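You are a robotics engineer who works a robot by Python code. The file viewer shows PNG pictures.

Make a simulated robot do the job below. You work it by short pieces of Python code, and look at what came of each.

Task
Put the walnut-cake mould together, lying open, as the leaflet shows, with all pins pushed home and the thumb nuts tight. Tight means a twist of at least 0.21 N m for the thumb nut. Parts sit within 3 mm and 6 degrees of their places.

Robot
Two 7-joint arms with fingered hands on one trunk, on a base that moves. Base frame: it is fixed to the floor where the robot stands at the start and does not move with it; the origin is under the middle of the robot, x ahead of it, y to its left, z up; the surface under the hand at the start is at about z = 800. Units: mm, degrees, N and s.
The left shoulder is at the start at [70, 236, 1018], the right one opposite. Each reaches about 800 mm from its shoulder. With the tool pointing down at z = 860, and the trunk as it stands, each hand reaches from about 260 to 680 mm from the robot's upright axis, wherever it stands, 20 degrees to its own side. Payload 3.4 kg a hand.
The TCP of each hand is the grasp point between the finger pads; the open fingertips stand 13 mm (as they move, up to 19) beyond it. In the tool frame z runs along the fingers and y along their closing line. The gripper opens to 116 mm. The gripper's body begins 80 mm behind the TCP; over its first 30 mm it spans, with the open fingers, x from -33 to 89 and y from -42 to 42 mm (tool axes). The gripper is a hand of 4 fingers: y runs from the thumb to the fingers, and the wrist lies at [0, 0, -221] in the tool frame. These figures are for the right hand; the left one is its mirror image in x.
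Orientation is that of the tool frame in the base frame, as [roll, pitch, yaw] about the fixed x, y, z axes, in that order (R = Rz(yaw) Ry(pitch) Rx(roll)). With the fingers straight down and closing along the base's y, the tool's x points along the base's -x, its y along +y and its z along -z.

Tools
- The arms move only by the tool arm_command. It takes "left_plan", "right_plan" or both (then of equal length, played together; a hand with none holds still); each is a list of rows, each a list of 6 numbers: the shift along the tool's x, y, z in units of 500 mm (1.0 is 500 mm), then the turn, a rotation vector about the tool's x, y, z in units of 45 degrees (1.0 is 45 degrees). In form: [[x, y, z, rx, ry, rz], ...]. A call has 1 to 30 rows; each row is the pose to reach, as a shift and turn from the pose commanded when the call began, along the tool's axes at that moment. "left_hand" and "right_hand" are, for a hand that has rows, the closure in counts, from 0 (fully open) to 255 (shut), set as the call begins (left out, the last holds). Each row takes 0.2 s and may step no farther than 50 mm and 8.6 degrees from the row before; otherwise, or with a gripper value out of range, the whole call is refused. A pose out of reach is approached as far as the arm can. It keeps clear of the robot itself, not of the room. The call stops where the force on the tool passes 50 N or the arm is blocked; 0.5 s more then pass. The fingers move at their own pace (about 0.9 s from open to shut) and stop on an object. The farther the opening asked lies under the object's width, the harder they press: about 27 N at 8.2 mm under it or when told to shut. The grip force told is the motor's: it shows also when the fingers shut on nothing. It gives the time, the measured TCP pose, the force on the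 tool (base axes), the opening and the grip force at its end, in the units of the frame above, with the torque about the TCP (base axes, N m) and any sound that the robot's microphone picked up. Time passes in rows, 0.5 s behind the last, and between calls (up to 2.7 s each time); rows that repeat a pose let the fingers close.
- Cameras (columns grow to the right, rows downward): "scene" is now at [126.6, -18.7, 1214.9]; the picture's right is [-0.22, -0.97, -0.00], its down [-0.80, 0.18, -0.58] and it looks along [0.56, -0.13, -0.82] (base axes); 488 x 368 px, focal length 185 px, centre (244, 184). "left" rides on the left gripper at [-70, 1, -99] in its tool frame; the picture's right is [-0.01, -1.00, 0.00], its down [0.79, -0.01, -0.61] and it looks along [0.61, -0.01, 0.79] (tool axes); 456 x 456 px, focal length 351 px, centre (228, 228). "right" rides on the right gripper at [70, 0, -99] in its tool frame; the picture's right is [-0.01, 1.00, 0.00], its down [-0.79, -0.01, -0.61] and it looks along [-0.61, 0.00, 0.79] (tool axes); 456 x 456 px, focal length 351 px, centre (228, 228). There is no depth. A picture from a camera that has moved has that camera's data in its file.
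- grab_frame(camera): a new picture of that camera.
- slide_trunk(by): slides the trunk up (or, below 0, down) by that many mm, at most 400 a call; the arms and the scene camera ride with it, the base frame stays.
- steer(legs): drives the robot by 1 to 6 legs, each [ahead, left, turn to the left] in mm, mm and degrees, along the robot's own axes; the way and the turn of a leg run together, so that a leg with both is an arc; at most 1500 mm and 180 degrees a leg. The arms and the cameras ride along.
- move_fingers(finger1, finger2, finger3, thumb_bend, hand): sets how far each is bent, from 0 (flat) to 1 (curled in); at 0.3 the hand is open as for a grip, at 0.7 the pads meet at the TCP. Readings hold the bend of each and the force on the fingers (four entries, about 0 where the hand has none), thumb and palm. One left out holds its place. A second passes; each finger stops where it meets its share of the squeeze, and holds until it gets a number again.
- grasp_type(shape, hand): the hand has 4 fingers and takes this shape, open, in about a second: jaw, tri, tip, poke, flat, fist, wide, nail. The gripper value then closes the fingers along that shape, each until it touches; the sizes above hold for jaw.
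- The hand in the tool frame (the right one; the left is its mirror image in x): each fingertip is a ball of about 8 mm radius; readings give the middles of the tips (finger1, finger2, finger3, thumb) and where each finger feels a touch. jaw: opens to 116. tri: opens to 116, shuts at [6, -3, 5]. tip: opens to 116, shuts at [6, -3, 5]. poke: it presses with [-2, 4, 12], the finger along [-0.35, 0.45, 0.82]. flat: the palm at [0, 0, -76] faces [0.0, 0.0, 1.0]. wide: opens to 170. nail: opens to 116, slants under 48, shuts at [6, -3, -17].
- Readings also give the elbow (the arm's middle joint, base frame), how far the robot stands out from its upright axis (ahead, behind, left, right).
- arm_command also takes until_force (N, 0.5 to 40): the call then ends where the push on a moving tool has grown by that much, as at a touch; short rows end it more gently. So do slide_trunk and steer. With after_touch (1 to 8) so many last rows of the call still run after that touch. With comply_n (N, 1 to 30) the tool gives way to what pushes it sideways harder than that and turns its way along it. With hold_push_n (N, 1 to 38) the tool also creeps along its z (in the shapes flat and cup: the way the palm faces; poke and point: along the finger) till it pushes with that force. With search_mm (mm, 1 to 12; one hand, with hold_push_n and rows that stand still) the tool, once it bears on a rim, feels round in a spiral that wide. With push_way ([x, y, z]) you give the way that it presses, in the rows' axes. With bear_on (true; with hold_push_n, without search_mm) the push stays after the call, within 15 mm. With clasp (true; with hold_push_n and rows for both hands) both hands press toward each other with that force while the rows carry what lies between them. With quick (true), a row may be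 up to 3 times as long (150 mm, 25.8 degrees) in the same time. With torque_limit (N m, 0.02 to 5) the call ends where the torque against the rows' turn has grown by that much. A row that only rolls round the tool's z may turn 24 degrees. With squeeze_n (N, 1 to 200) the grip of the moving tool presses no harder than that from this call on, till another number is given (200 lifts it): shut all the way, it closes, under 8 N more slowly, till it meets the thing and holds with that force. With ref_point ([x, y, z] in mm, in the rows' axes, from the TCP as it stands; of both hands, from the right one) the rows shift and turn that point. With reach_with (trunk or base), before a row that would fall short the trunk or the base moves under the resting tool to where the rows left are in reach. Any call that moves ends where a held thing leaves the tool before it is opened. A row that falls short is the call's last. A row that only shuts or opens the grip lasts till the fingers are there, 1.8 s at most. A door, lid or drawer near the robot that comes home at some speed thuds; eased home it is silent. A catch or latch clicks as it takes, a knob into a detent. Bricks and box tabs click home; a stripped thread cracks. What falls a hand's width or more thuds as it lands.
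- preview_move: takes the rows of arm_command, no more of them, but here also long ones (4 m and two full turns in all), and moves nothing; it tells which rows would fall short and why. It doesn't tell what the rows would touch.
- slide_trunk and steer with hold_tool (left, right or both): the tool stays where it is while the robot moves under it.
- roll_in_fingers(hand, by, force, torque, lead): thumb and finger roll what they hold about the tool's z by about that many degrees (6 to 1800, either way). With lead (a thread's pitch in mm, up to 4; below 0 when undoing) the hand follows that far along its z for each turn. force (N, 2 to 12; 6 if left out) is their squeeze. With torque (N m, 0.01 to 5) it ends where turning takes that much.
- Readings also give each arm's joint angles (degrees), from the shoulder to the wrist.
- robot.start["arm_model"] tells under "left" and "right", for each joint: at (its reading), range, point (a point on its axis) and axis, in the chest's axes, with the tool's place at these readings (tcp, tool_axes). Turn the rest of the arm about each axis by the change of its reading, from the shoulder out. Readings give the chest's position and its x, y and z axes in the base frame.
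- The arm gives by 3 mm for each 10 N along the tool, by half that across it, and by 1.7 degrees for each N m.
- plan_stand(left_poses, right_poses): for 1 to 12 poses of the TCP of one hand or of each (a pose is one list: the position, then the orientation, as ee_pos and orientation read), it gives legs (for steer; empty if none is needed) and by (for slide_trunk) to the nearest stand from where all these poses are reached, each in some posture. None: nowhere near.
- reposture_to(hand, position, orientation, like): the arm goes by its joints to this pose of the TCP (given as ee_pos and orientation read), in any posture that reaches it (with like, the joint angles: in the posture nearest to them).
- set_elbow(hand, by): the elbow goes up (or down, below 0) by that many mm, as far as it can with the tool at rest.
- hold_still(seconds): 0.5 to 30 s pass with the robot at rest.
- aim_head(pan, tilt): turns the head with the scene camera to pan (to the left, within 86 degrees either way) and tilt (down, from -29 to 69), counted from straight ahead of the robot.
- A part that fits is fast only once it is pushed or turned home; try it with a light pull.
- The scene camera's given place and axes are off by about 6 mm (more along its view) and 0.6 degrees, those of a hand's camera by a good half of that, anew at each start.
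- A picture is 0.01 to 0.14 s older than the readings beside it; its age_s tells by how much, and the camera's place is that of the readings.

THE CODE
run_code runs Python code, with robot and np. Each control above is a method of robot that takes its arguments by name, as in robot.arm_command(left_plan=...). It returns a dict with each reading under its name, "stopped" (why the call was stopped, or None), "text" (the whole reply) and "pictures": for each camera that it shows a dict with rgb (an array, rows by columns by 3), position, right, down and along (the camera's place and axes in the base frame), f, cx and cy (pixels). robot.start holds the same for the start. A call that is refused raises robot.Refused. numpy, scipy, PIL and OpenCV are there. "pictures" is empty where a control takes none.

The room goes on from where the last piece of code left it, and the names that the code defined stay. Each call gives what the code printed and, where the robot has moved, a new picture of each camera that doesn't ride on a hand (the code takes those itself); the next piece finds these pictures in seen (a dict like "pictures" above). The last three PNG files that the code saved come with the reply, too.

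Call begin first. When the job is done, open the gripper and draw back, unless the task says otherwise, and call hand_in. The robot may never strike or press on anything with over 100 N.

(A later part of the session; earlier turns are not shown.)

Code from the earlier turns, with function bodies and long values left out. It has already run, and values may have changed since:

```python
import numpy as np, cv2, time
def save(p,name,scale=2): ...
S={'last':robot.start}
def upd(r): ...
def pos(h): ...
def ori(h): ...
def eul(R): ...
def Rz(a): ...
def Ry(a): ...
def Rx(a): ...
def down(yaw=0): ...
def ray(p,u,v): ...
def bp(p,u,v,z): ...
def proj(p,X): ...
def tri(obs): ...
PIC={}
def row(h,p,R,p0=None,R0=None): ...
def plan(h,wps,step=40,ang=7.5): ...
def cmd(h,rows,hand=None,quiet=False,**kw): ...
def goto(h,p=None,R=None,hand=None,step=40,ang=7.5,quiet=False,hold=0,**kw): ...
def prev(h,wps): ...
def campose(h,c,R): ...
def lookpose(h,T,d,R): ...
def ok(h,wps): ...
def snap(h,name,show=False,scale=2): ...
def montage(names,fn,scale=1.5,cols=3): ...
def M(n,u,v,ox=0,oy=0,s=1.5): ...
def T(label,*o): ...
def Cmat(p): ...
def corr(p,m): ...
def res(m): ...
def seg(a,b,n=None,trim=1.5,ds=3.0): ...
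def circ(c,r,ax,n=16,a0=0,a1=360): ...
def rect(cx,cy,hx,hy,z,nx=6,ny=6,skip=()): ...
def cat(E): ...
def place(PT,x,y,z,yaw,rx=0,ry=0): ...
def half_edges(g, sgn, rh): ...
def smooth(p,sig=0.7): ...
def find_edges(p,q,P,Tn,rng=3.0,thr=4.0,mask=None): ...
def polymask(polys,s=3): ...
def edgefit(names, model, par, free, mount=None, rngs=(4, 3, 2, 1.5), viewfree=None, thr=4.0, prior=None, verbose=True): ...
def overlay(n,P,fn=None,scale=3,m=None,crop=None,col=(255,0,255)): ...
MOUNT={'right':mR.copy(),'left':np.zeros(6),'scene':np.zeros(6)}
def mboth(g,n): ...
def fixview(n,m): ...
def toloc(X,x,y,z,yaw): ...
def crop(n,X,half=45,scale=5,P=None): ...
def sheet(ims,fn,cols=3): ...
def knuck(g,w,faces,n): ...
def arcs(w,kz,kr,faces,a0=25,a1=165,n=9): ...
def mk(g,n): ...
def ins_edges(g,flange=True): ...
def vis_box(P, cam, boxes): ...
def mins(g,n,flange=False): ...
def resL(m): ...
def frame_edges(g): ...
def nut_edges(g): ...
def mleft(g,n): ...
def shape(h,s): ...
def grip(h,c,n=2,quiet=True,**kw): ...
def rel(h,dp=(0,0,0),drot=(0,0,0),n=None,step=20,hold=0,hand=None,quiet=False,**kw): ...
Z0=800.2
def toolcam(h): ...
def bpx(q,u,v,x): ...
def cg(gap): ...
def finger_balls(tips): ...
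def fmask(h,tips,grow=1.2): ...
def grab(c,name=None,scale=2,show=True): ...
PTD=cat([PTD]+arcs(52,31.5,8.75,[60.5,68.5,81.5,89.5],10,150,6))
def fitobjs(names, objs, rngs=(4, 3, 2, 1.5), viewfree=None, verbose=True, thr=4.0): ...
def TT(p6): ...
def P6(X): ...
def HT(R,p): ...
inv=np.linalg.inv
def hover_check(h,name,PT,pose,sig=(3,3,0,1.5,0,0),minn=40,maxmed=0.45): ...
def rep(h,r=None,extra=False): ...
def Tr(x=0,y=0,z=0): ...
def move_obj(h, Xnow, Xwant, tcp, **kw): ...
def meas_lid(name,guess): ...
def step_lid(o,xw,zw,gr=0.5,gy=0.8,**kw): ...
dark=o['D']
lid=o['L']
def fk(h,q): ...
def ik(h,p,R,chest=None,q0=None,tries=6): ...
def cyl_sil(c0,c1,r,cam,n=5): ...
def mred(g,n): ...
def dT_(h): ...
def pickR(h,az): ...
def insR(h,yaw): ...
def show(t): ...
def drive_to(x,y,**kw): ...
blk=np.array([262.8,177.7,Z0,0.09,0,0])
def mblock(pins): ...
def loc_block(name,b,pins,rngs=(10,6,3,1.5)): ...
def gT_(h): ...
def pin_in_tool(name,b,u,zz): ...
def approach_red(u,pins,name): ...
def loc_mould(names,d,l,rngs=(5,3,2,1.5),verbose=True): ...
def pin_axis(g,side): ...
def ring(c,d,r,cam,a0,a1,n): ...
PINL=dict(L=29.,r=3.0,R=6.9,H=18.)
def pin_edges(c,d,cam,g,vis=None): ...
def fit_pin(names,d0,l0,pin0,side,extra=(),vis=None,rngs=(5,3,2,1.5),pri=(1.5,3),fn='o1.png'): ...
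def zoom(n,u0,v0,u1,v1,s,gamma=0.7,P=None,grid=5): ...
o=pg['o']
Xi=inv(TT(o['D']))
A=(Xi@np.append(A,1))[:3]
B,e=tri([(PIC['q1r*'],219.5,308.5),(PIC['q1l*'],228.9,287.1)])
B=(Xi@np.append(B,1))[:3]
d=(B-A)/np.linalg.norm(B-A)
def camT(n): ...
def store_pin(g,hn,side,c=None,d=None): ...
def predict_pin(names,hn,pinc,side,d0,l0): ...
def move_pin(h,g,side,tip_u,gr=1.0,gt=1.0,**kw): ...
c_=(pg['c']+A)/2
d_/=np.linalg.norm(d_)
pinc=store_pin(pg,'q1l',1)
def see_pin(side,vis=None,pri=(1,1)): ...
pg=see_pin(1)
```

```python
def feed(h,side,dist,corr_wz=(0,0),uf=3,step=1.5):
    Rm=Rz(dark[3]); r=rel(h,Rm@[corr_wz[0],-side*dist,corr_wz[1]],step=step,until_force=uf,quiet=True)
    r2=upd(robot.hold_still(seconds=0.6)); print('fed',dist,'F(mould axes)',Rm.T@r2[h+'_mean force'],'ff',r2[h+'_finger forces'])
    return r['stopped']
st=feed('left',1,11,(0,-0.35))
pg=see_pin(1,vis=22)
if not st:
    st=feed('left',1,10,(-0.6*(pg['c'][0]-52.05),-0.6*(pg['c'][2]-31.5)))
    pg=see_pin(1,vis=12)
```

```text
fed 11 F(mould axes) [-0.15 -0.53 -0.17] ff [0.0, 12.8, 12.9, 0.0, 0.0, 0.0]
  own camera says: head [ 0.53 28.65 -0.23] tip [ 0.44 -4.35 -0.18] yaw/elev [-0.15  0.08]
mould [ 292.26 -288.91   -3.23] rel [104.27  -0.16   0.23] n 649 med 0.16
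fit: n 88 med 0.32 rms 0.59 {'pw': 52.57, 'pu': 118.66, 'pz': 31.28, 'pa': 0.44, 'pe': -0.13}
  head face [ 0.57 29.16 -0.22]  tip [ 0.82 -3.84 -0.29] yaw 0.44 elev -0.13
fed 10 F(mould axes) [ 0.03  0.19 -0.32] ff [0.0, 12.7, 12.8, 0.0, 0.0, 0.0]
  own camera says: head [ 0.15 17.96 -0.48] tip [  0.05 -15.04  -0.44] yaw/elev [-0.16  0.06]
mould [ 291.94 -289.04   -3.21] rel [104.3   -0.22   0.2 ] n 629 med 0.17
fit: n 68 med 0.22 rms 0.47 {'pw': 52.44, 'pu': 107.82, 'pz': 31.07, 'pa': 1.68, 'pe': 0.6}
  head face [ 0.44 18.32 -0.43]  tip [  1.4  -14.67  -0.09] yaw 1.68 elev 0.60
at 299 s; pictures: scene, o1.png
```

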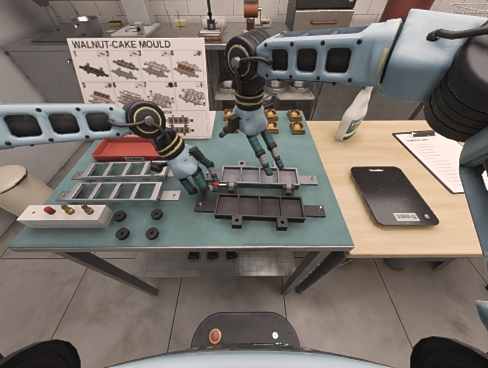

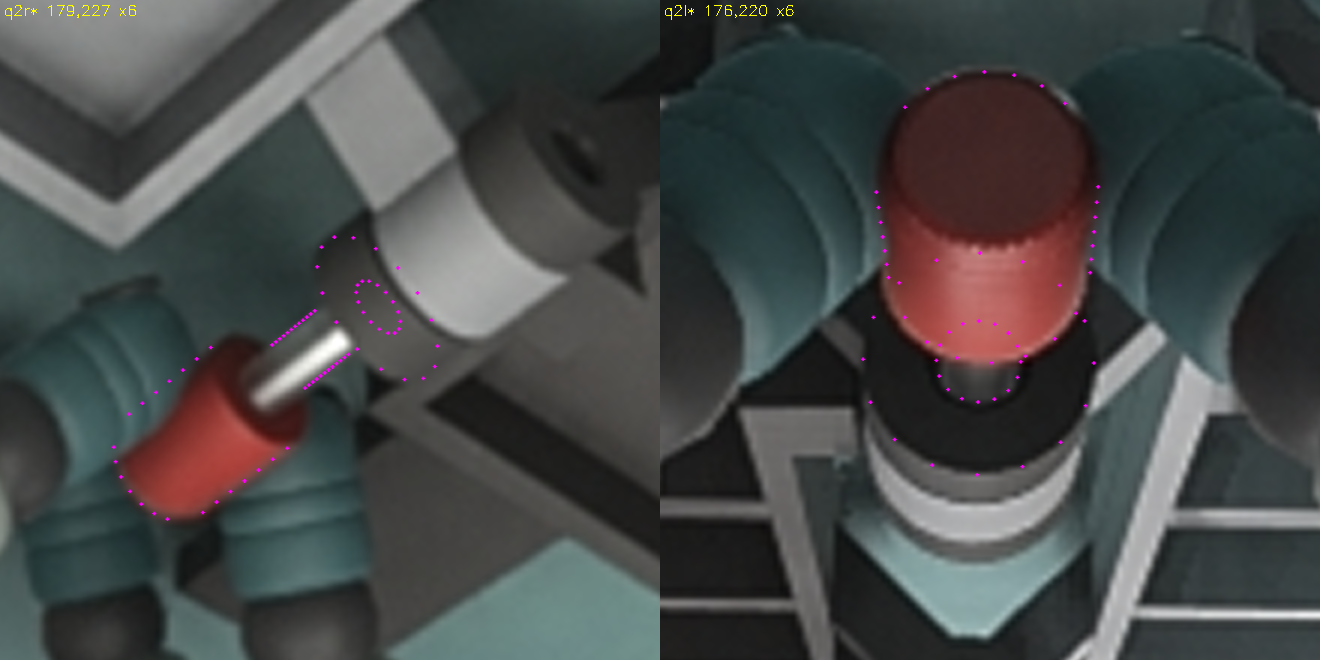

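```python
st=feed('left',1,9,(-0.1,0.4))
pg=see_pin(1,vis=0)
if not st:
    st=feed('left',1,pg['c'][1]-89.5+0.3,(-0.4*(pg['c'][0]-52.05),-0.4*(pg['c'][2]-31.5)),step=0.8)
    pg=see_pin(1,vis=0)
rep('left',extra=True)
```

```text
fed 9 F(mould axes) [ 0.1  -0.05 -0.22] ff [0.0, 12.9, 13.1, 0.0, 0.1, 0.0]
  own camera says: head [-0.19  8.98  0.41] tip [ -0.3  -24.02   0.45] yaw/elev [-0.19  0.06]
mould [ 292.55 -289.16   -3.23] rel [104.28  -0.35   0.13] n 614 med 0.15
fit: n 45 med 0.13 rms 0.33 {'pw': 51.82, 'pu': 98.84, 'pz': 32.21, 'pa': 0.5, 'pe': 1.4}
  head face [-0.18  9.34  0.71]  tip [  0.11 -23.65   1.52] yaw 0.50 elev 1.40
fed 9.643748968539033 F(mould axes) [ 0.09 -0.08 -0.28] ff [0.1, 12.9, 13.1, 0.1, 0.0, 0.0]
  own camera says: head [-0.02 -0.06  0.62] tip [ -0.15 -33.06   0.61] yaw/elev [-0.22 -0.01]
mould [ 292.22 -289.2    -3.11] rel [104.27  -0.34   0.1 ] n 603 med 0.15
fit: n 44 med 0.18 rms 0.38 {'pw': 51.93, 'pu': 89.82, 'pz': 32.34, 'pa': 0.25, 'pe': 1.07}
  head face [-0.07  0.32  0.84]  tip [  0.07 -32.68   1.46] yaw 0.25 elev 1.07
left t 306.9 pos [349.8, -173.3, 826.0] ori [179.7, -25.9, -92.8] F [0.06, 0.06, -0.56] M [0.04, -0.01, 0.0] gap 1.4 gf 13.4 ff [0.0, 12.9, 13.1, 0.0, 0.1, 0.0] 
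  joints [118.5, 42.5, -122.0, 107.9, -54.6, 53.3, 45.3] tips [[-18.6, 5.9, 4.1], [18.9, 10.9, 5.1], [18.6, -11.9, 4.9], [-18.8, -5.1, 2.6]] touch [None, [18.9, 6.2, 3.9], [18.1, -7.0, 4.1], None] elbow [169.1, 149.0, 1107.6]
at 307 s; pictures: scene, o1.png
```

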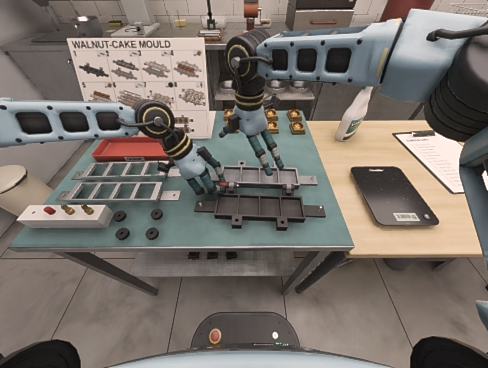

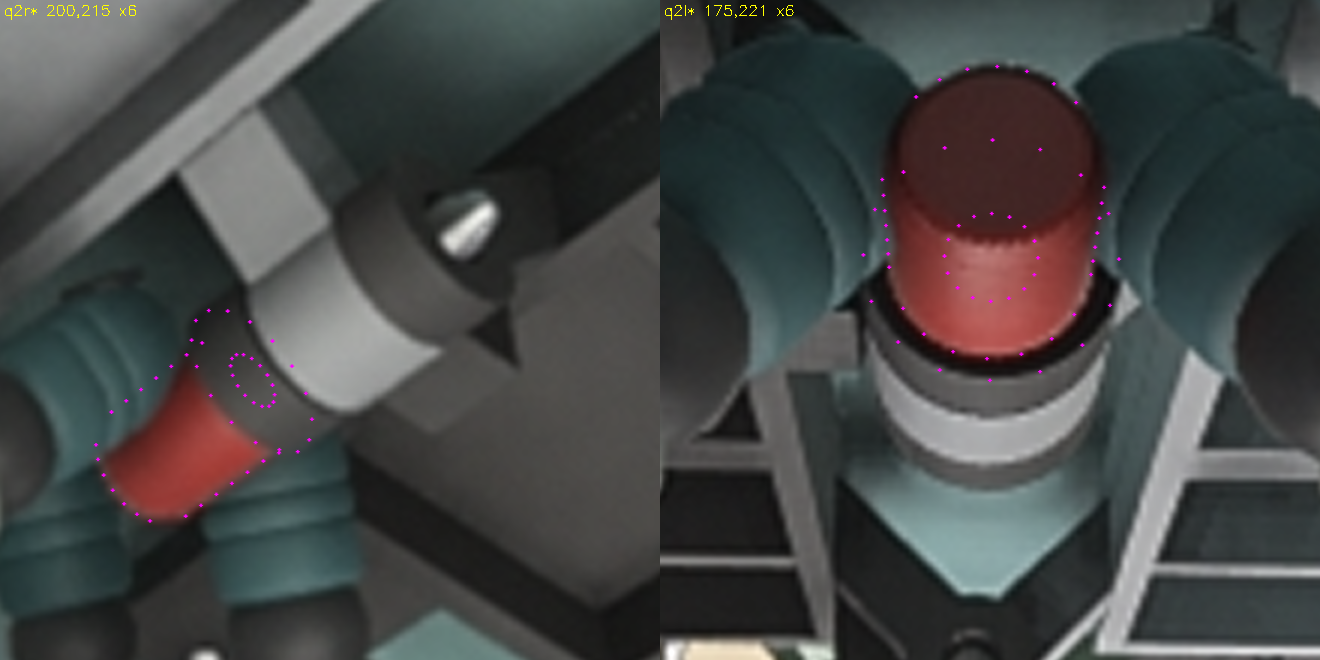

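```python
r=rel('left',Rz(dark[3])@[0,-3,-0.3],n=8,until_force=3.5); print(r['text'][-400:])
r=upd(robot.hold_still(seconds=0.6)); rep('left')
pg=see_pin(1,vis=0)
```

```text
left t 308.7 pos [349.8, -173.5, 825.7] ori [179.7, -26.0, -92.8] F [0.6, 2.7, -0.5] M [0.03, 0.0, 0.0] gap 1.4 gf 14.5 ff [0.0, 13.1, 13.1, 0.0, 0.0, 0.0] STOP: stopped in row 6 (left hand): the force on the tool changed by as much as was asked; the commanded pose now lies on the row's line, as far along as the tool got
.0]
robot x, y, heading: [-96.1, -251.0, 0.2]
stands out: [610.0, 263.0, 478.0, 319.0]
chest position: [-95.6, -250.4, 1016.7]
chest axes: [[1.0, 0.0038, -0.0032], [-0.0038, 1.0, -0.0012], [0.0032, 0.0012, 1.0]]
head pan, tilt: [0.0, 49.9]
stopped in row 6 (left hand): the force on the tool changed by as much as was asked; the commanded pose now lies on the row's line, as far along as the tool got
left t 309.3 pos [349.8, -173.6, 825.8] ori [179.7, -26.0, -92.8] F [-0.05, 2.47, -0.51] M [0.05, 0.0, 0.03] gap 1.4 gf 14.4 ff [0.0, 13.1, 13.2, 0.0, 0.1, 0.0] 
  own camera says: head [ 0.02 -0.56  0.39] tip [ -0.11 -33.56   0.43] yaw/elev [-0.23  0.08]
mould [ 292.25 -289.05   -3.12] rel [104.26  -0.35   0.1 ] n 590 med 0.15
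fit: n 45 med 0.17 rms 0.4 {'pw': 51.94, 'pu': 89.82, 'pz': 32.3, 'pa': 0.24, 'pe': 1.32}
  head face [-0.06  0.32  0.8 ]  tip [  0.08 -32.67   1.56] yaw 0.24 elev 1.32
at 310 s; pictures: scene, o1.png
```

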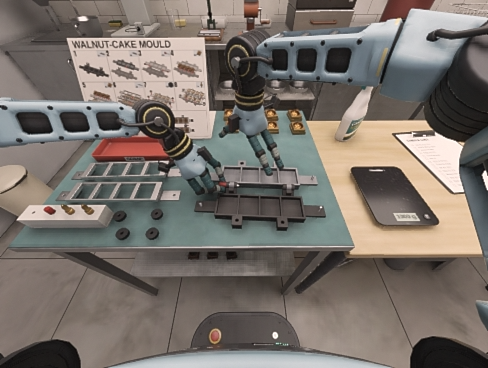

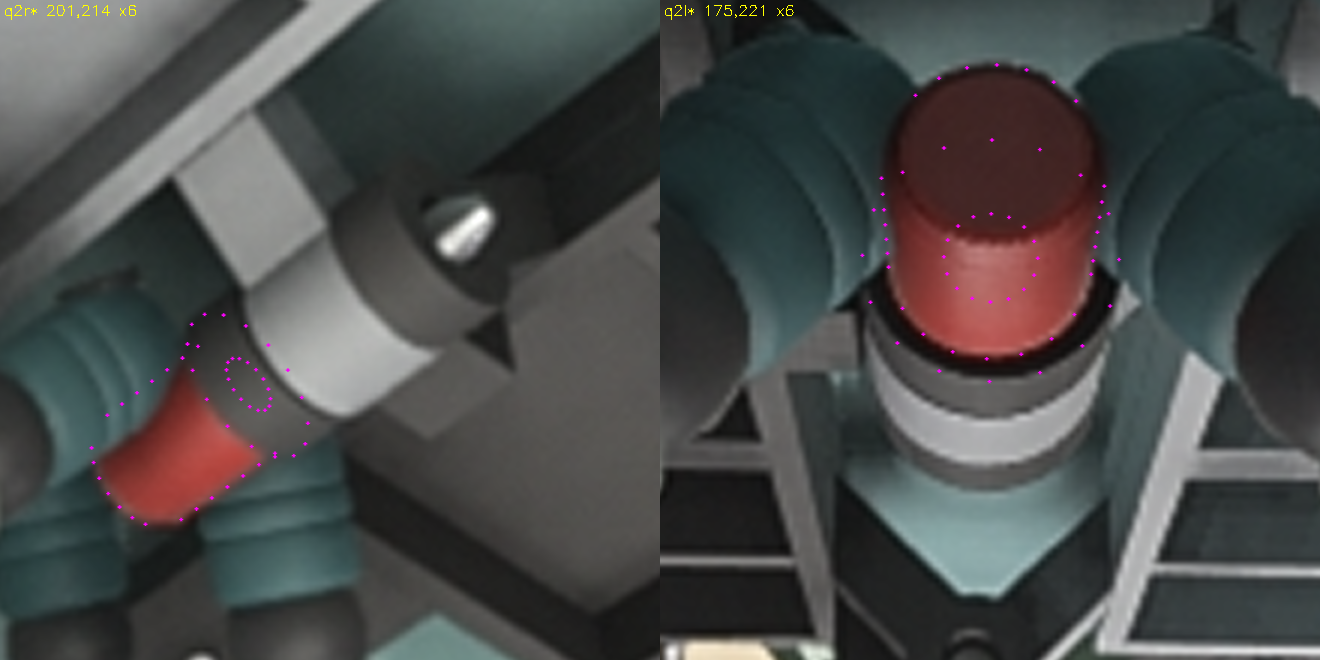

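```python
for k in range(3):
    r=rel('left',Rz(dark[3])@[0,0.8,0],n=3,hold=3); 
pg=see_pin(1,vis=0,pri=(2,1))
```

```text
left t 311.1 pos [349.9, -173.2, 826.0] ori [179.7, -25.9, -92.8] F [0.2, 0.11, -0.39] M [0.02, 0.01, 0.01] gap 1.4 gf 13.6 ff [0.0, 12.9, 13.1, 0.0, 0.0, 0.0] 
left t 312.4 pos [349.9, -173.1, 826.0] ori [179.7, -25.9, -92.8] F [0.14, -0.3, -0.42] M [0.01, -0.01, 0.0] gap 1.4 gf 14.6 ff [0.1, 12.8, 13.1, 0.0, 0.0, 0.1] 
left t 313.7 pos [349.8, -172.1, 826.5] ori [179.7, -26.0, -92.8] F [0.26, 0.1, -0.11] M [0.05, -0.06, 0.0] gap 1.4 gf 13.8 ff [0.0, 12.9, 12.9, 0.1, 0.1, 0.0] 
  own camera says: head [-0.14  0.85  0.21] tip [ -0.27 -32.15   0.27] yaw/elev [-0.22  0.11]
mould [ 292.6  -288.81   -3.23] rel [104.23  -0.21   0.14] n 596 med 0.17
fit: n 45 med 0.13 rms 0.41 {'pw': 51.82, 'pu': 91.18, 'pz': 32.23, 'pa': 0.49, 'pe': 1.19}
  head face [-0.18  1.68  0.73]  tip [  0.1  -31.31   1.41] yaw 0.49 elev 1.19
at 314 s; pictures: scene, o1.png
```

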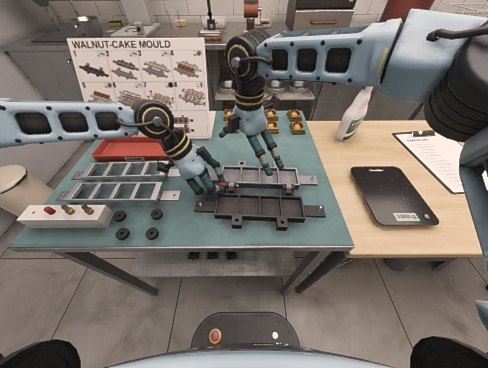

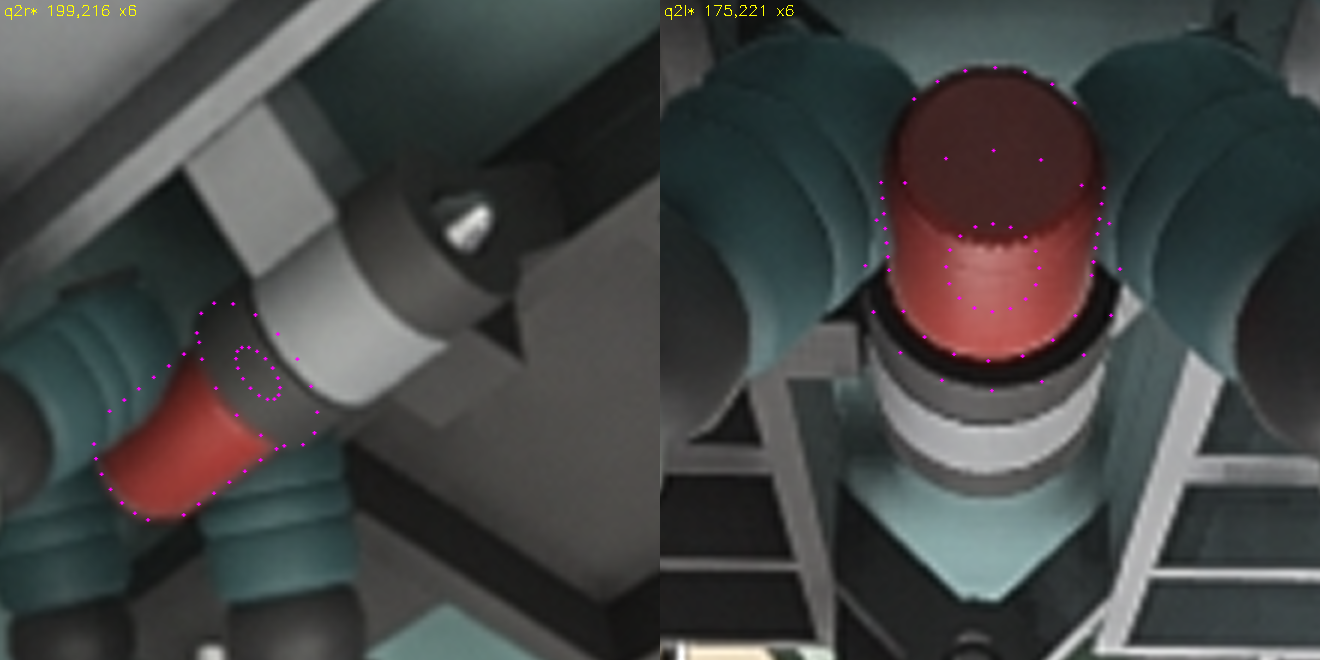

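```python
rel('left',Rz(dark[3])@[0,-3,0],n=8,until_force=1.5)
dark=np.array([292.4,-289.0,Z0,-3.17,0,0]); lid=P6(TT(dark)@TT([104.25,-0.25,0,0.12,0,0]))
Rg=down(90+dark[3]); c=(TT(dark)@[0,-8,16.3,1])[:3]
rel('right',[0,-20,20],quiet=True)
shape('right','jaw')
print(ok('right',[(c+[0,0,75],Rg),(c,Rg)]))
goto('right',c+[0,0,70],Rg,hand=cg(86),quiet=True)
p=snap('right','hh'); o=loc_mould(['hh'],dark,lid); overlay('hh',o['_P'],'o1.png',2); rep('right',extra=True)
```

```text
left t 316.8 pos [349.1, -172.8, 825.2] ori [179.7, -25.9, -92.8] F [0.4, 2.0, -0.8] M [0.01, -0.01, 0.01] gap 1.4 gf 13.9 ff [0.0, 13.0, 13.0, 0.0, 0.0, 0.1] STOP: stopped in row 8 (left hand): the force on the tool changed by as much as was asked; the commanded pose now lies on the row's line, as far along as the tool got
every row is in reach
mould [ 292.71 -288.63   -3.08] rel [104.08  -0.28   0.03] n 330 med 0.16
right t 320.9 pos [289.4, -299.3, 886.0] ori [-179.9, 0.0, -93.4] F [0.12, 0.14, 0.01] M [-0.01, 0.0, -0.06] gap 86.1 gf 0.0 ff [0.1, 0.0, 0.1, 0.0, 0.1, 0.1] 
  joints [137.9, 21.2, -122.0, 110.7, -50.0, 68.4, 72.3] tips [[18.6, 51.2, 5.2], [-19.0, 50.4, 5.6], [-18.6, -50.2, 5.2], [19.5, -50.9, 3.7]] touch None elbow [160.6, -563.2, 1202.8]
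at 321 s; pictures: scene, o1.png
```

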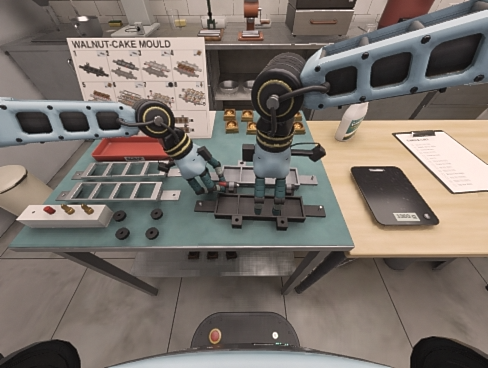

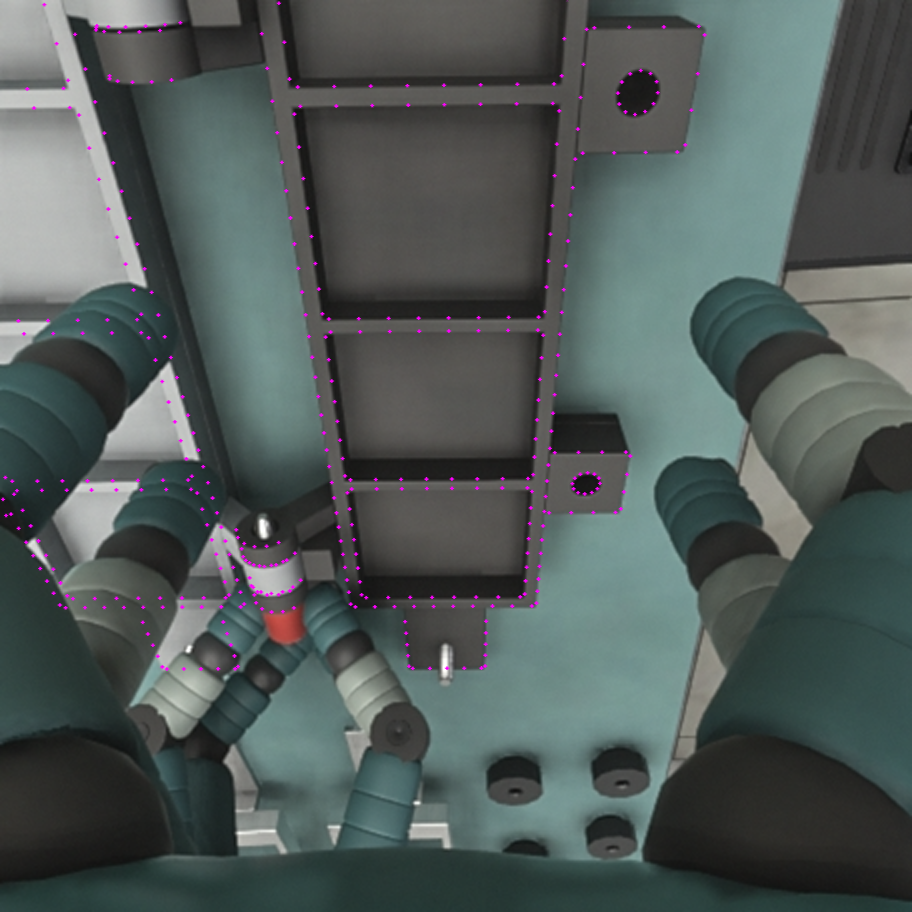

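```python
c=(TT(o['D'])@[0,-6,16.5,1])[:3]
rel('right',c-PIC['hh']['tcp'],step=10,until_force=4,quiet=True)
for k in range(3):
    p=snap('right','hh'); o=fitobjs(['hh'],{'D':(PTD,dark,[2,2,1,1,0,0])},verbose=False)
    e=(inv(TT(o['D']))@np.append(p['tcp'],1))[:3]; ye=eul(p['R'])[2]+90-o['D'][3]; print(e,ye)
    if abs(e[0])<0.4: break
    rel('right',Rz(dark[3])@[-e[0]*0.8,0,0],[0,0,-ye*0.5],quiet=True)
grip('right',255,6,quiet=False,squeeze_n=20)
grip('left',255,3,quiet=False,squeeze_n=22)
for uf in (5,5,4):
    r=rel('left',Rz(dark[3])@[0,-6,0],n=10,until_force=uf)
    r=upd(robot.hold_still(seconds=0.6)); rep('left'); rep('right')
```

```text
[ 1.61 -4.98 15.73] -0.19973117578794675
[ 0.56 -4.32 16.31] -0.2013577870290857
[-0.42 -4.61 16.86] -0.2114538867143949
right t 329.7 pos [293.6, -293.7, 815.9] ori [-180.0, 0.0, -92.7] F [0.13, 0.13, -0.2] M [0.06, 0.06, 0.03] gap 58.8 gf 19.9 ff [17.9, 17.9, 16.6, 0.1, 19.4, 0.1] 
left t 330.4 pos [349.1, -173.0, 825.0] ori [179.7, -25.9, -92.8] F [0.25, 2.22, -1.5] M [0.05, 0.02, 0.0] gap 2.1 gf 21.5 ff [0.1, 20.2, 20.3, 0.0, 0.0, 0.1] 
left t 332.2 pos [349.3, -173.1, 824.8] ori [179.7, -25.9, -92.8] F [-0.6, 3.3, -1.2] M [-0.01, 0.0, 0.02] gap 2.1 gf 22.0 ff [0.0, 20.7, 20.3, 0.1, 0.0, 0.1] STOP: stopped in row 6 (left hand): the force on the tool changed by as much as was asked; the commanded pose now lies on the row's line, as far along as the tool got
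left t 332.8 pos [349.3, -173.1, 824.8] ori [179.7, -25.9, -92.8] F [-0.35, 3.11, -1.55] M [0.06, 0.02, 0.04] gap 2.1 gf 21.6 ff [0.0, 20.7, 20.3, 0.0, 0.1, 0.0] 
right t 332.8 pos [293.6, -293.6, 815.9] ori [-180.0, 0.0, -92.7] F [0.19, -0.39, 0.13] M [-0.01, 0.06, 0.0] gap 58.5 gf 20.0 ff [18.1, 17.9, 16.6, 0.0, 19.5, 0.0] 
left t 334.4 pos [349.3, -173.2, 824.7] ori [179.7, -25.9, -92.8] F [-1.1, 2.8, -1.8] M [0.01, -0.04, -0.01] gap 2.2 gf 22.0 ff [0.0, 20.8, 20.2, 0.0, 0.0, 0.0] STOP: stopped in row 5 (left hand): the force on the tool changed by as much as was asked; the commanded pose now lies on the row's line, as far along as the tool got
left t 335.0 pos [349.3, -173.2, 824.7] ori [179.7, -25.9, -92.8] F [-0.19, 3.43, -1.17] M [-0.03, 0.0, -0.03] gap 2.2 gf 22.0 ff [0.1, 20.8, 20.3, 0.0, 0.0, 0.0] 
right t 335.0 pos [293.6, -293.6, 815.9] ori [-180.0, 0.0, -92.7] F [0.26, -0.19, -0.09] M [-0.01, 0.04, -0.01] gap 58.9 gf 20.1 ff [17.9, 17.9, 16.7, 0.0, 19.4, 0.1] 
left t 336.7 pos [349.3, -173.2, 824.7] ori [179.7, -25.9, -92.8] F [-1.5, 4.3, -2.4] M [0.02, -0.02, 0.0] gap 2.2 gf 22.4 ff [0.0, 20.7, 20.3, 0.0, 0.1, 0.1] STOP: stopped in row 6 (left hand): the force on the tool changed by as much as was asked; the commanded pose now lies on the row's line, as far along as the tool got
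left t 337.3 pos [349.3, -173.2, 825.0] ori [179.7, -25.9, -92.8] F [-0.36, 4.14, -2.61] M [0.04, 0.03, -0.01] gap 2.2 gf 21.5 ff [0.0, 21.0, 20.7, 0.0, 0.0, 0.0] 
right t 337.3 pos [293.6, -293.6, 815.9] ori [-180.0, 0.0, -92.7] F [-0.05, -1.02, -0.24] M [0.0, 0.05, 0.05] gap 58.8 gf 20.2 ff [17.9, 18.0, 16.5, 0.1, 19.4, 0.0]
at 337 s; pictures: scene
```

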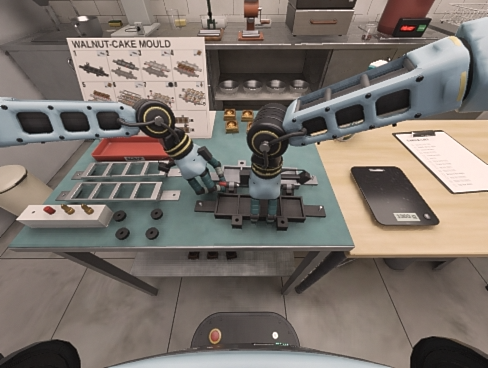

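```python
Rm=Rz(dark[3]); tot=0
for k in range(8):
    r=rel('left',Rm@[0,-1.0,0],n=2,hold=3); tot+=1.0
    f=Rm.T@r['left_mean force']; print('    right F',r['right_mean force'],r['right_ee_pos'])
    if f[1]>13: break
p=grab('right','hh',show=False); grab('left','hl',show=False)
for k in range(12):
    r=rel('left',Rm@[0,1.0,0],n=2,hold=3); f=Rm.T@r['left_mean force']
    if f[1]<-2.0: break
    if f[1]<0.6 and k>=tot+2: break
p=grab('right','hh2',show=False); grab('left','hl2',show=False)
sheet([zoom('hl',195,225,265,315,7),zoom('hl2',195,225,265,315,7)],'o1.png',2)
```

```text
left t 338.3 pos [349.7, -173.7, 825.9] ori [179.7, -25.8, -92.7] F [-0.31, 7.01, -4.05] M [0.09, -0.01, 0.0] gap 2.2 gf 22.2 ff [0.0, 21.5, 20.9, 0.0, 0.1, 0.1] 
    right F [0.06, -2.36, -0.17] [293.6, -293.6, 815.9]
left t 339.4 pos [349.7, -173.8, 825.9] ori [179.7, -25.8, -92.7] F [-0.34, 7.93, -4.14] M [0.04, -0.03, -0.04] gap 2.2 gf 21.9 ff [0.0, 21.7, 20.7, 0.0, 0.0, 0.0] 
    right F [-0.27, -2.41, -0.07] [293.6, -293.6, 815.9]
left t 340.5 pos [349.7, -174.0, 825.8] ori [179.5, -25.7, -92.7] F [-0.45, 10.51, -4.01] M [0.03, 0.02, -0.02] gap 2.2 gf 22.2 ff [0.1, 22.0, 20.8, 0.0, 0.0, 0.1] 
    right F [-0.35, -2.95, 0.22] [293.6, -293.5, 815.9]
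left t 341.6 pos [351.5, -173.7, 825.5] ori [179.5, -25.7, -92.7] F [-0.27, 13.16, -4.24] M [0.0, 0.01, -0.05] gap 2.2 gf 21.7 ff [0.0, 22.1, 21.0, 0.0, 0.0, 0.0] 
    right F [-0.23, -3.66, 0.09] [293.6, -293.6, 815.9]
left t 342.7 pos [351.6, -173.6, 825.2] ori [179.7, -25.7, -92.7] F [-0.82, 11.37, -2.29] M [0.02, -0.01, -0.01] gap 2.2 gf 21.8 ff [0.0, 21.7, 20.6, 0.1, 0.0, 0.0] 
left t 343.8 pos [351.6, -173.4, 825.2] ori [179.7, -25.7, -92.7] F [-0.55, 8.81, -2.92] M [-0.01, 0.03, -0.01] gap 2.2 gf 21.9 ff [0.0, 21.5, 20.5, 0.0, 0.0, 0.0] 
left t 344.9 pos [351.6, -173.2, 825.4] ori [179.7, -25.7, -92.7] F [-0.33, 5.83, -3.1] M [0.03, -0.01, -0.02] gap 2.2 gf 21.8 ff [0.0, 21.4, 20.7, 0.0, 0.1, 0.0] 
left t 346.0 pos [349.6, -173.6, 825.7] ori [179.8, -25.7, -92.9] F [-0.28, 5.56, -3.74] M [0.01, -0.02, -0.01] gap 2.2 gf 21.4 ff [0.1, 21.4, 20.8, 0.1, 0.1, 0.0] 
left t 347.1 pos [349.6, -173.4, 825.8] ori [179.8, -25.7, -92.9] F [0.1, 3.3, -3.7] M [0.06, -0.03, -0.02] gap 2.1 gf 22.2 ff [0.0, 21.1, 20.9, 0.1, 0.0, 0.0] 
left t 348.2 pos [350.2, -173.9, 825.5] ori [179.6, -25.8, -92.8] F [-0.1, 0.37, -2.01] M [0.05, 0.05, 0.03] gap 2.1 gf 22.2 ff [0.0, 20.5, 20.1, 0.0, 0.1, 0.0] 
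left t 349.3 pos [350.2, -173.6, 825.4] ori [179.6, -25.8, -92.8] F [0.15, -0.35, -1.35] M [0.04, -0.01, -0.02] gap 2.1 gf 22.0 ff [0.0, 20.3, 19.9, 0.0, 0.0, 0.0]
at 349 s; pictures: scene, o1.png
```

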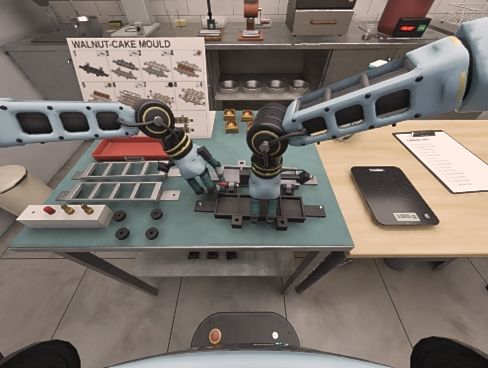

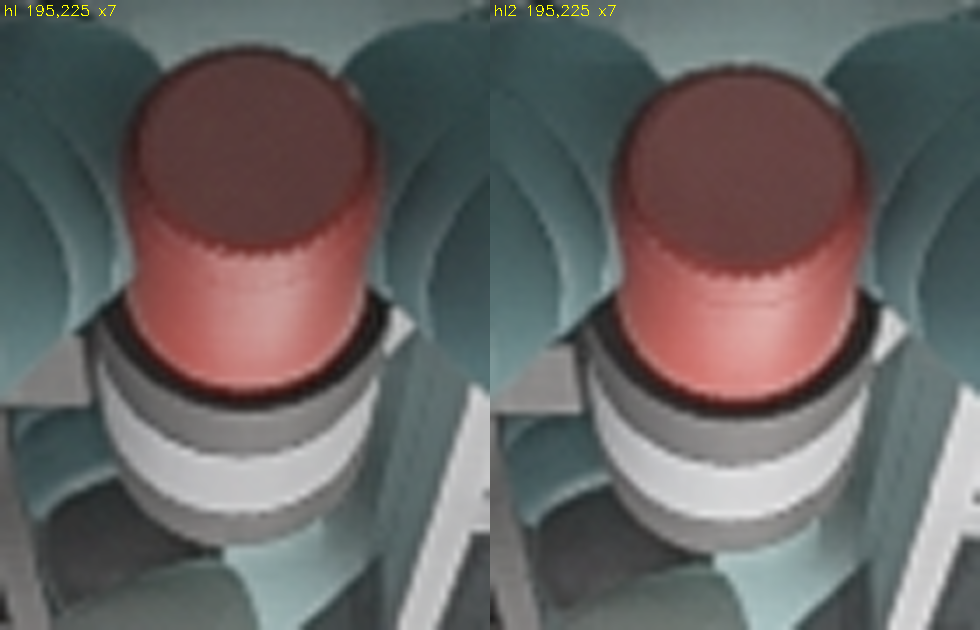

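```python
for k in range(2):
    r=rel('left',Rm@[0,1.0,0],n=2,hold=3)
grab('left','hl3',show=False)
sheet([zoom('hl2',195,225,265,315,7),zoom('hl3',195,225,265,315,7)],'o1.png',2)
```

```text
left t 350.4 pos [351.9, -172.1, 825.6] ori [179.6, -25.8, -92.8] F [-0.03, -0.22, -1.04] M [0.02, -0.04, 0.04] gap 2.1 gf 21.7 ff [0.1, 20.2, 19.9, 0.1, 0.0, 0.0] 
left t 351.5 pos [350.6, -171.0, 825.5] ori [179.6, -25.8, -92.8] F [0.21, -0.37, -1.29] M [0.04, -0.01, 0.02] gap 2.1 gf 22.2 ff [0.0, 20.2, 19.8, 0.0, 0.0, 0.1]
at 352 s; pictures: scene, o1.png
```

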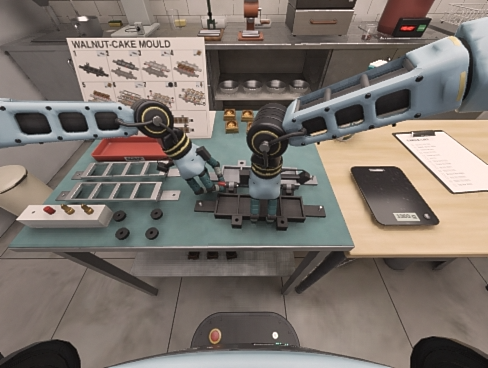

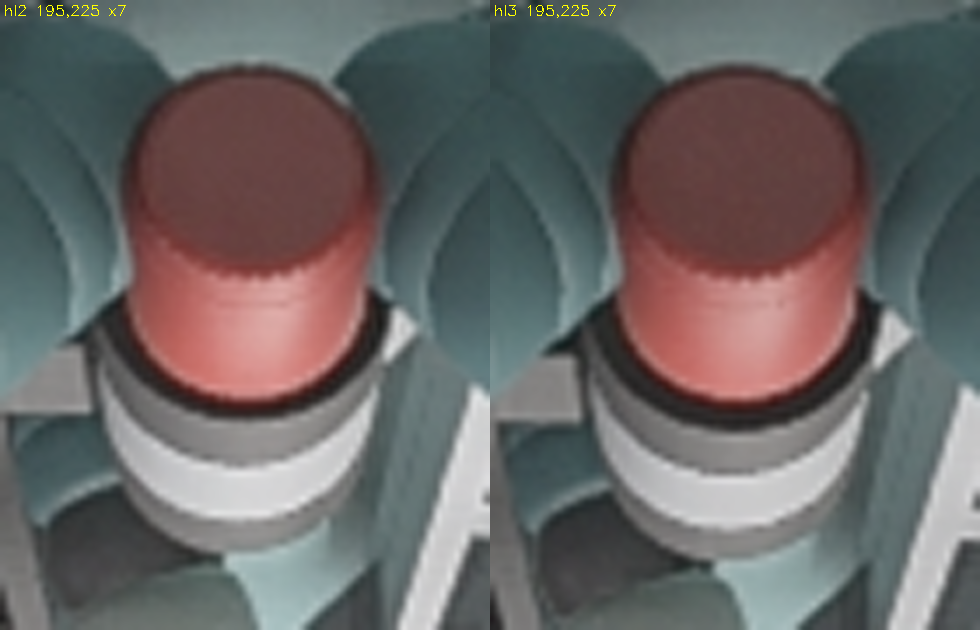

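```python
for k in range(6):
    r=rel('left',Rm@[0,-1.0,-0.1],n=2,hold=3,quiet=True); f=Rm.T@r['left_mean force']; print(f)
    if f[1]>2.0: break
grip('left',cg(13),4,quiet=False)
grip('left',cg(26),4,quiet=False)
rel('left',-ori('left')[:,2]*60,step=10)
grip('right',cg(64),4); grip('right',cg(80),3)
rel('right',[0,0,70],step=12)
p=snap('right','k1r'); p=grab('left','k1l',show=False)
o=loc_mould(['k1r','k1l'],dark,lid)
X=(TT(o['D'])@[52,90,31.5,1])[:3]
sheet([crop('k1r',X,55,6),crop('k1l',X,55,6)],'o1.png',2)
```

```text
[ 0.41 -0.67 -1.2 ]
[-0.45  0.66 -1.04]
[-0.82  1.4  -3.45]
[-0.72  2.5  -2.66]
left t 358.6 pos [350.5, -173.7, 825.6] ori [179.7, -25.9, -92.8] F [-0.06, 0.87, -0.38] M [0.03, -0.01, 0.04] gap 12.1 gf 0.0 ff [0.0, 0.3, 0.1, 0.0, 0.1, 0.0] 
left t 360.1 pos [348.3, -174.4, 827.0] ori [179.8, -26.0, -93.0] F [-1.45, 0.1, 2.84] M [-0.05, -0.09, -0.05] gap 25.6 gf 0.0 ff [0.0, 0.0, 5.9, 0.1, 0.0, 0.0] 
left t 362.0 pos [351.9, -149.6, 880.5] ori [179.7, -25.9, -92.8] F [0.4, 1.2, 0.2] M [-0.01, -0.03, 0.01] gap 25.6 gf 0.0 ff [0.1, 0.0, 0.1, 0.0, 0.0, 0.1] 
right t 365.9 pos [294.5, -293.0, 886.3] ori [-180.0, 0.0, -92.8] F [0.2, 0.2, -0.6] M [0.01, -0.01, -0.01] gap 80.9 gf 0.1 ff [0.0, 0.0, 0.0, 0.0, 0.1, 0.1] 
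mould [ 292.48 -289.34   -3.15] rel [104.19   0.05   0.12] n 662 med 0.18
at 366 s; pictures: scene, o1.png
```

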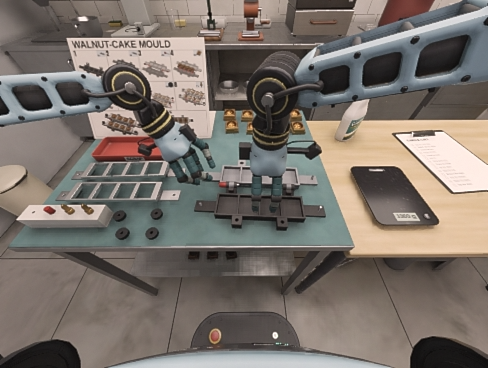

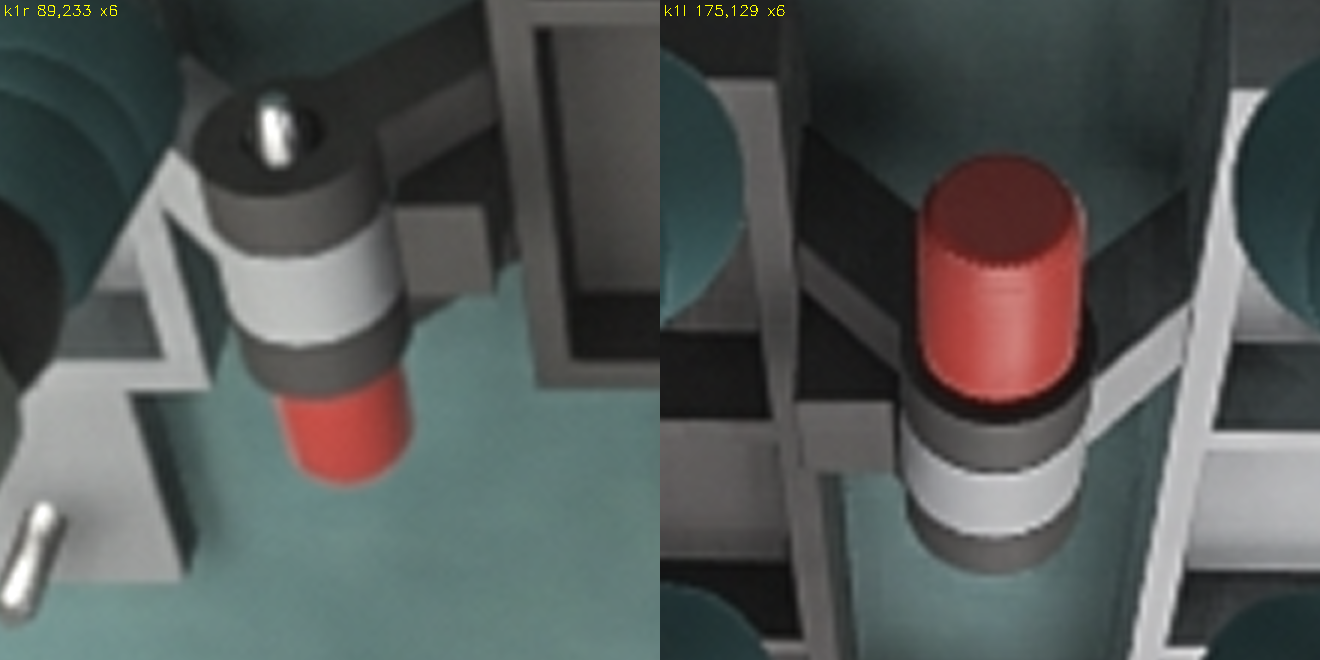

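```python
dark=o['D']; lid=o['L']
def basexy(): return np.array(S['last']['robot x, y, heading'][:2]+[0.])
goto('right',basexy()+[420,-240,1000],down(160),quiet=True)
goto('left',basexy()+[450,130,980],down(45),quiet=True)
goto('left',basexy()+[450,200,1000],Ry(-20)@down(-15),quiet=True)
drive_to(-288,50)
R=pickR('left',-40); tp=np.array([263.3,199.5,849])-R@gT_('left')
t=ok('left',[(tp+[0,0,130],R),(tp+[0,0,50],R),(tp,R)]); print(t)
goto('left',tp+[0,0,130],R,hand=cg(30),quiet=True)
goto('left',tp+R@[0,0,-35]+[0,0,25],R); rep('left',extra=True)
p=snap('left','p1'); b1,P=loc_block('p1',blk,[22.5]); overlay('p1',P,'o1.png',2)
```

```text
base [-286.8, 56.4, -0.0] stands [514.0, 263.0, 512.0, 512.0] None
every row is in reach
left t 379.7 pos [242.1, 218.2, 908.1] ori [179.4, 66.0, 139.6] F [0.5, 0.3, -0.4] M [0.0, -0.03, -0.04] gap 29.1 gf 0.1 ff [0.1, 0.1, 0.0, 0.0, 0.0, 0.0] 
left t 379.7 pos [242.1, 218.2, 908.1] ori [179.4, 66.0, 139.6] F [0.5, 0.3, -0.4] M [0.0, -0.03, -0.04] gap 29.1 gf 0.1 ff [0.1, 0.1, 0.0, 0.0, 0.0, 0.0] 
   > left joints allow a turn about the tool's z of: [130.0, -240.0]
  joints [109.3, 78.3, -113.7, 127.5, -113.6, 19.5, -64.3] tips [[-19.0, 22.7, 5.1], [18.6, 23.6, 5.1], [18.4, -22.5, 4.8], [-19.0, -23.0, 5.5]] touch None elbow [-139.5, 553.0, 1030.2]
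fit: n 81 med 0.06 rms 0.19 {'x': 264.44, 'y': 177.09, 'z': 801.93, 'a': 0.01}
at 380 s; pictures: scene, o1.png
```

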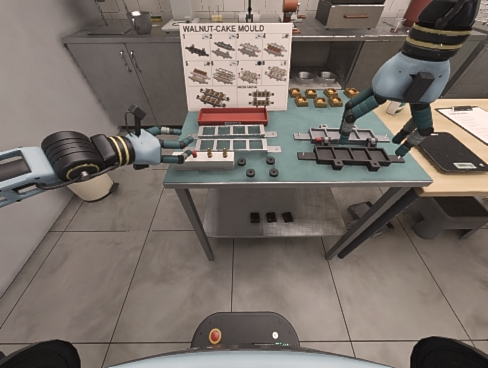

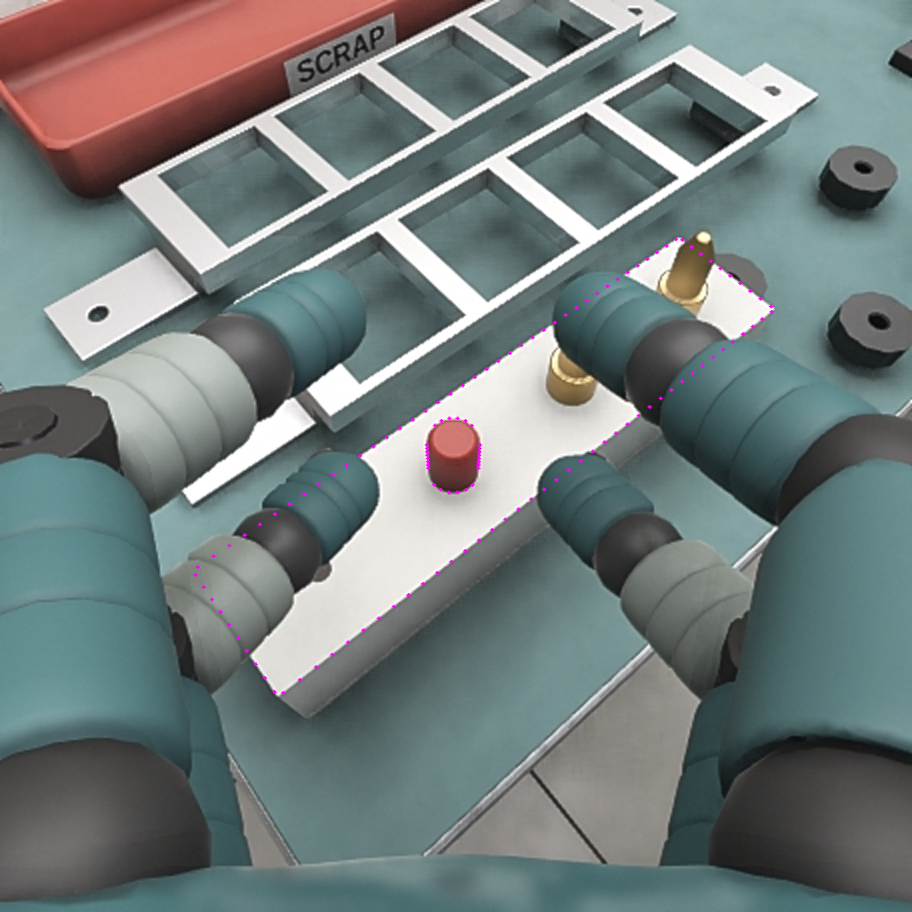

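```python
e=approach_red(22.5,[22.5],'p1'); rep('left',extra=True)
```

```text
fit: n 81 med 0.06 rms 0.19 {'x': 264.44, 'y': 177.09, 'z': 801.93, 'a': 0.01}
fit: n 72 med 0.13 rms 0.17 {'x': 264.13, 'y': 177.0, 'z': 800.94, 'a': -0.04}
err (base axes) [ 0.02 -0.7  -3.08]
fit: n 75 med 0.14 rms 0.21 {'x': 263.79, 'y': 176.68, 'z': 801.16, 'a': -0.07}
err (base axes) [-1.25  0.05 -0.43]
fit: n 73 med 0.16 rms 0.22 {'x': 263.6, 'y': 176.66, 'z': 800.74, 'a': -0.02}
err (base axes) [-0.25 -0.14  0.31]
left t 385.6 pos [266.3, 198.2, 867.5] ori [179.5, 66.0, 139.6] F [0.11, -0.18, -0.32] M [0.02, 0.02, -0.01] gap 29.1 gf 0.0 ff [0.1, 0.0, 0.0, 0.0, 0.0, 0.1] 
  joints [97.8, 70.3, -108.9, 121.3, -131.8, 16.4, -49.0] tips [[-19.0, 22.7, 5.1], [18.6, 23.6, 5.1], [18.4, -22.5, 4.8], [-19.0, -23.0, 5.5]] touch None elbow [-99.8, 541.4, 1021.5]
at 386 s; pictures: scene, o1.png
```

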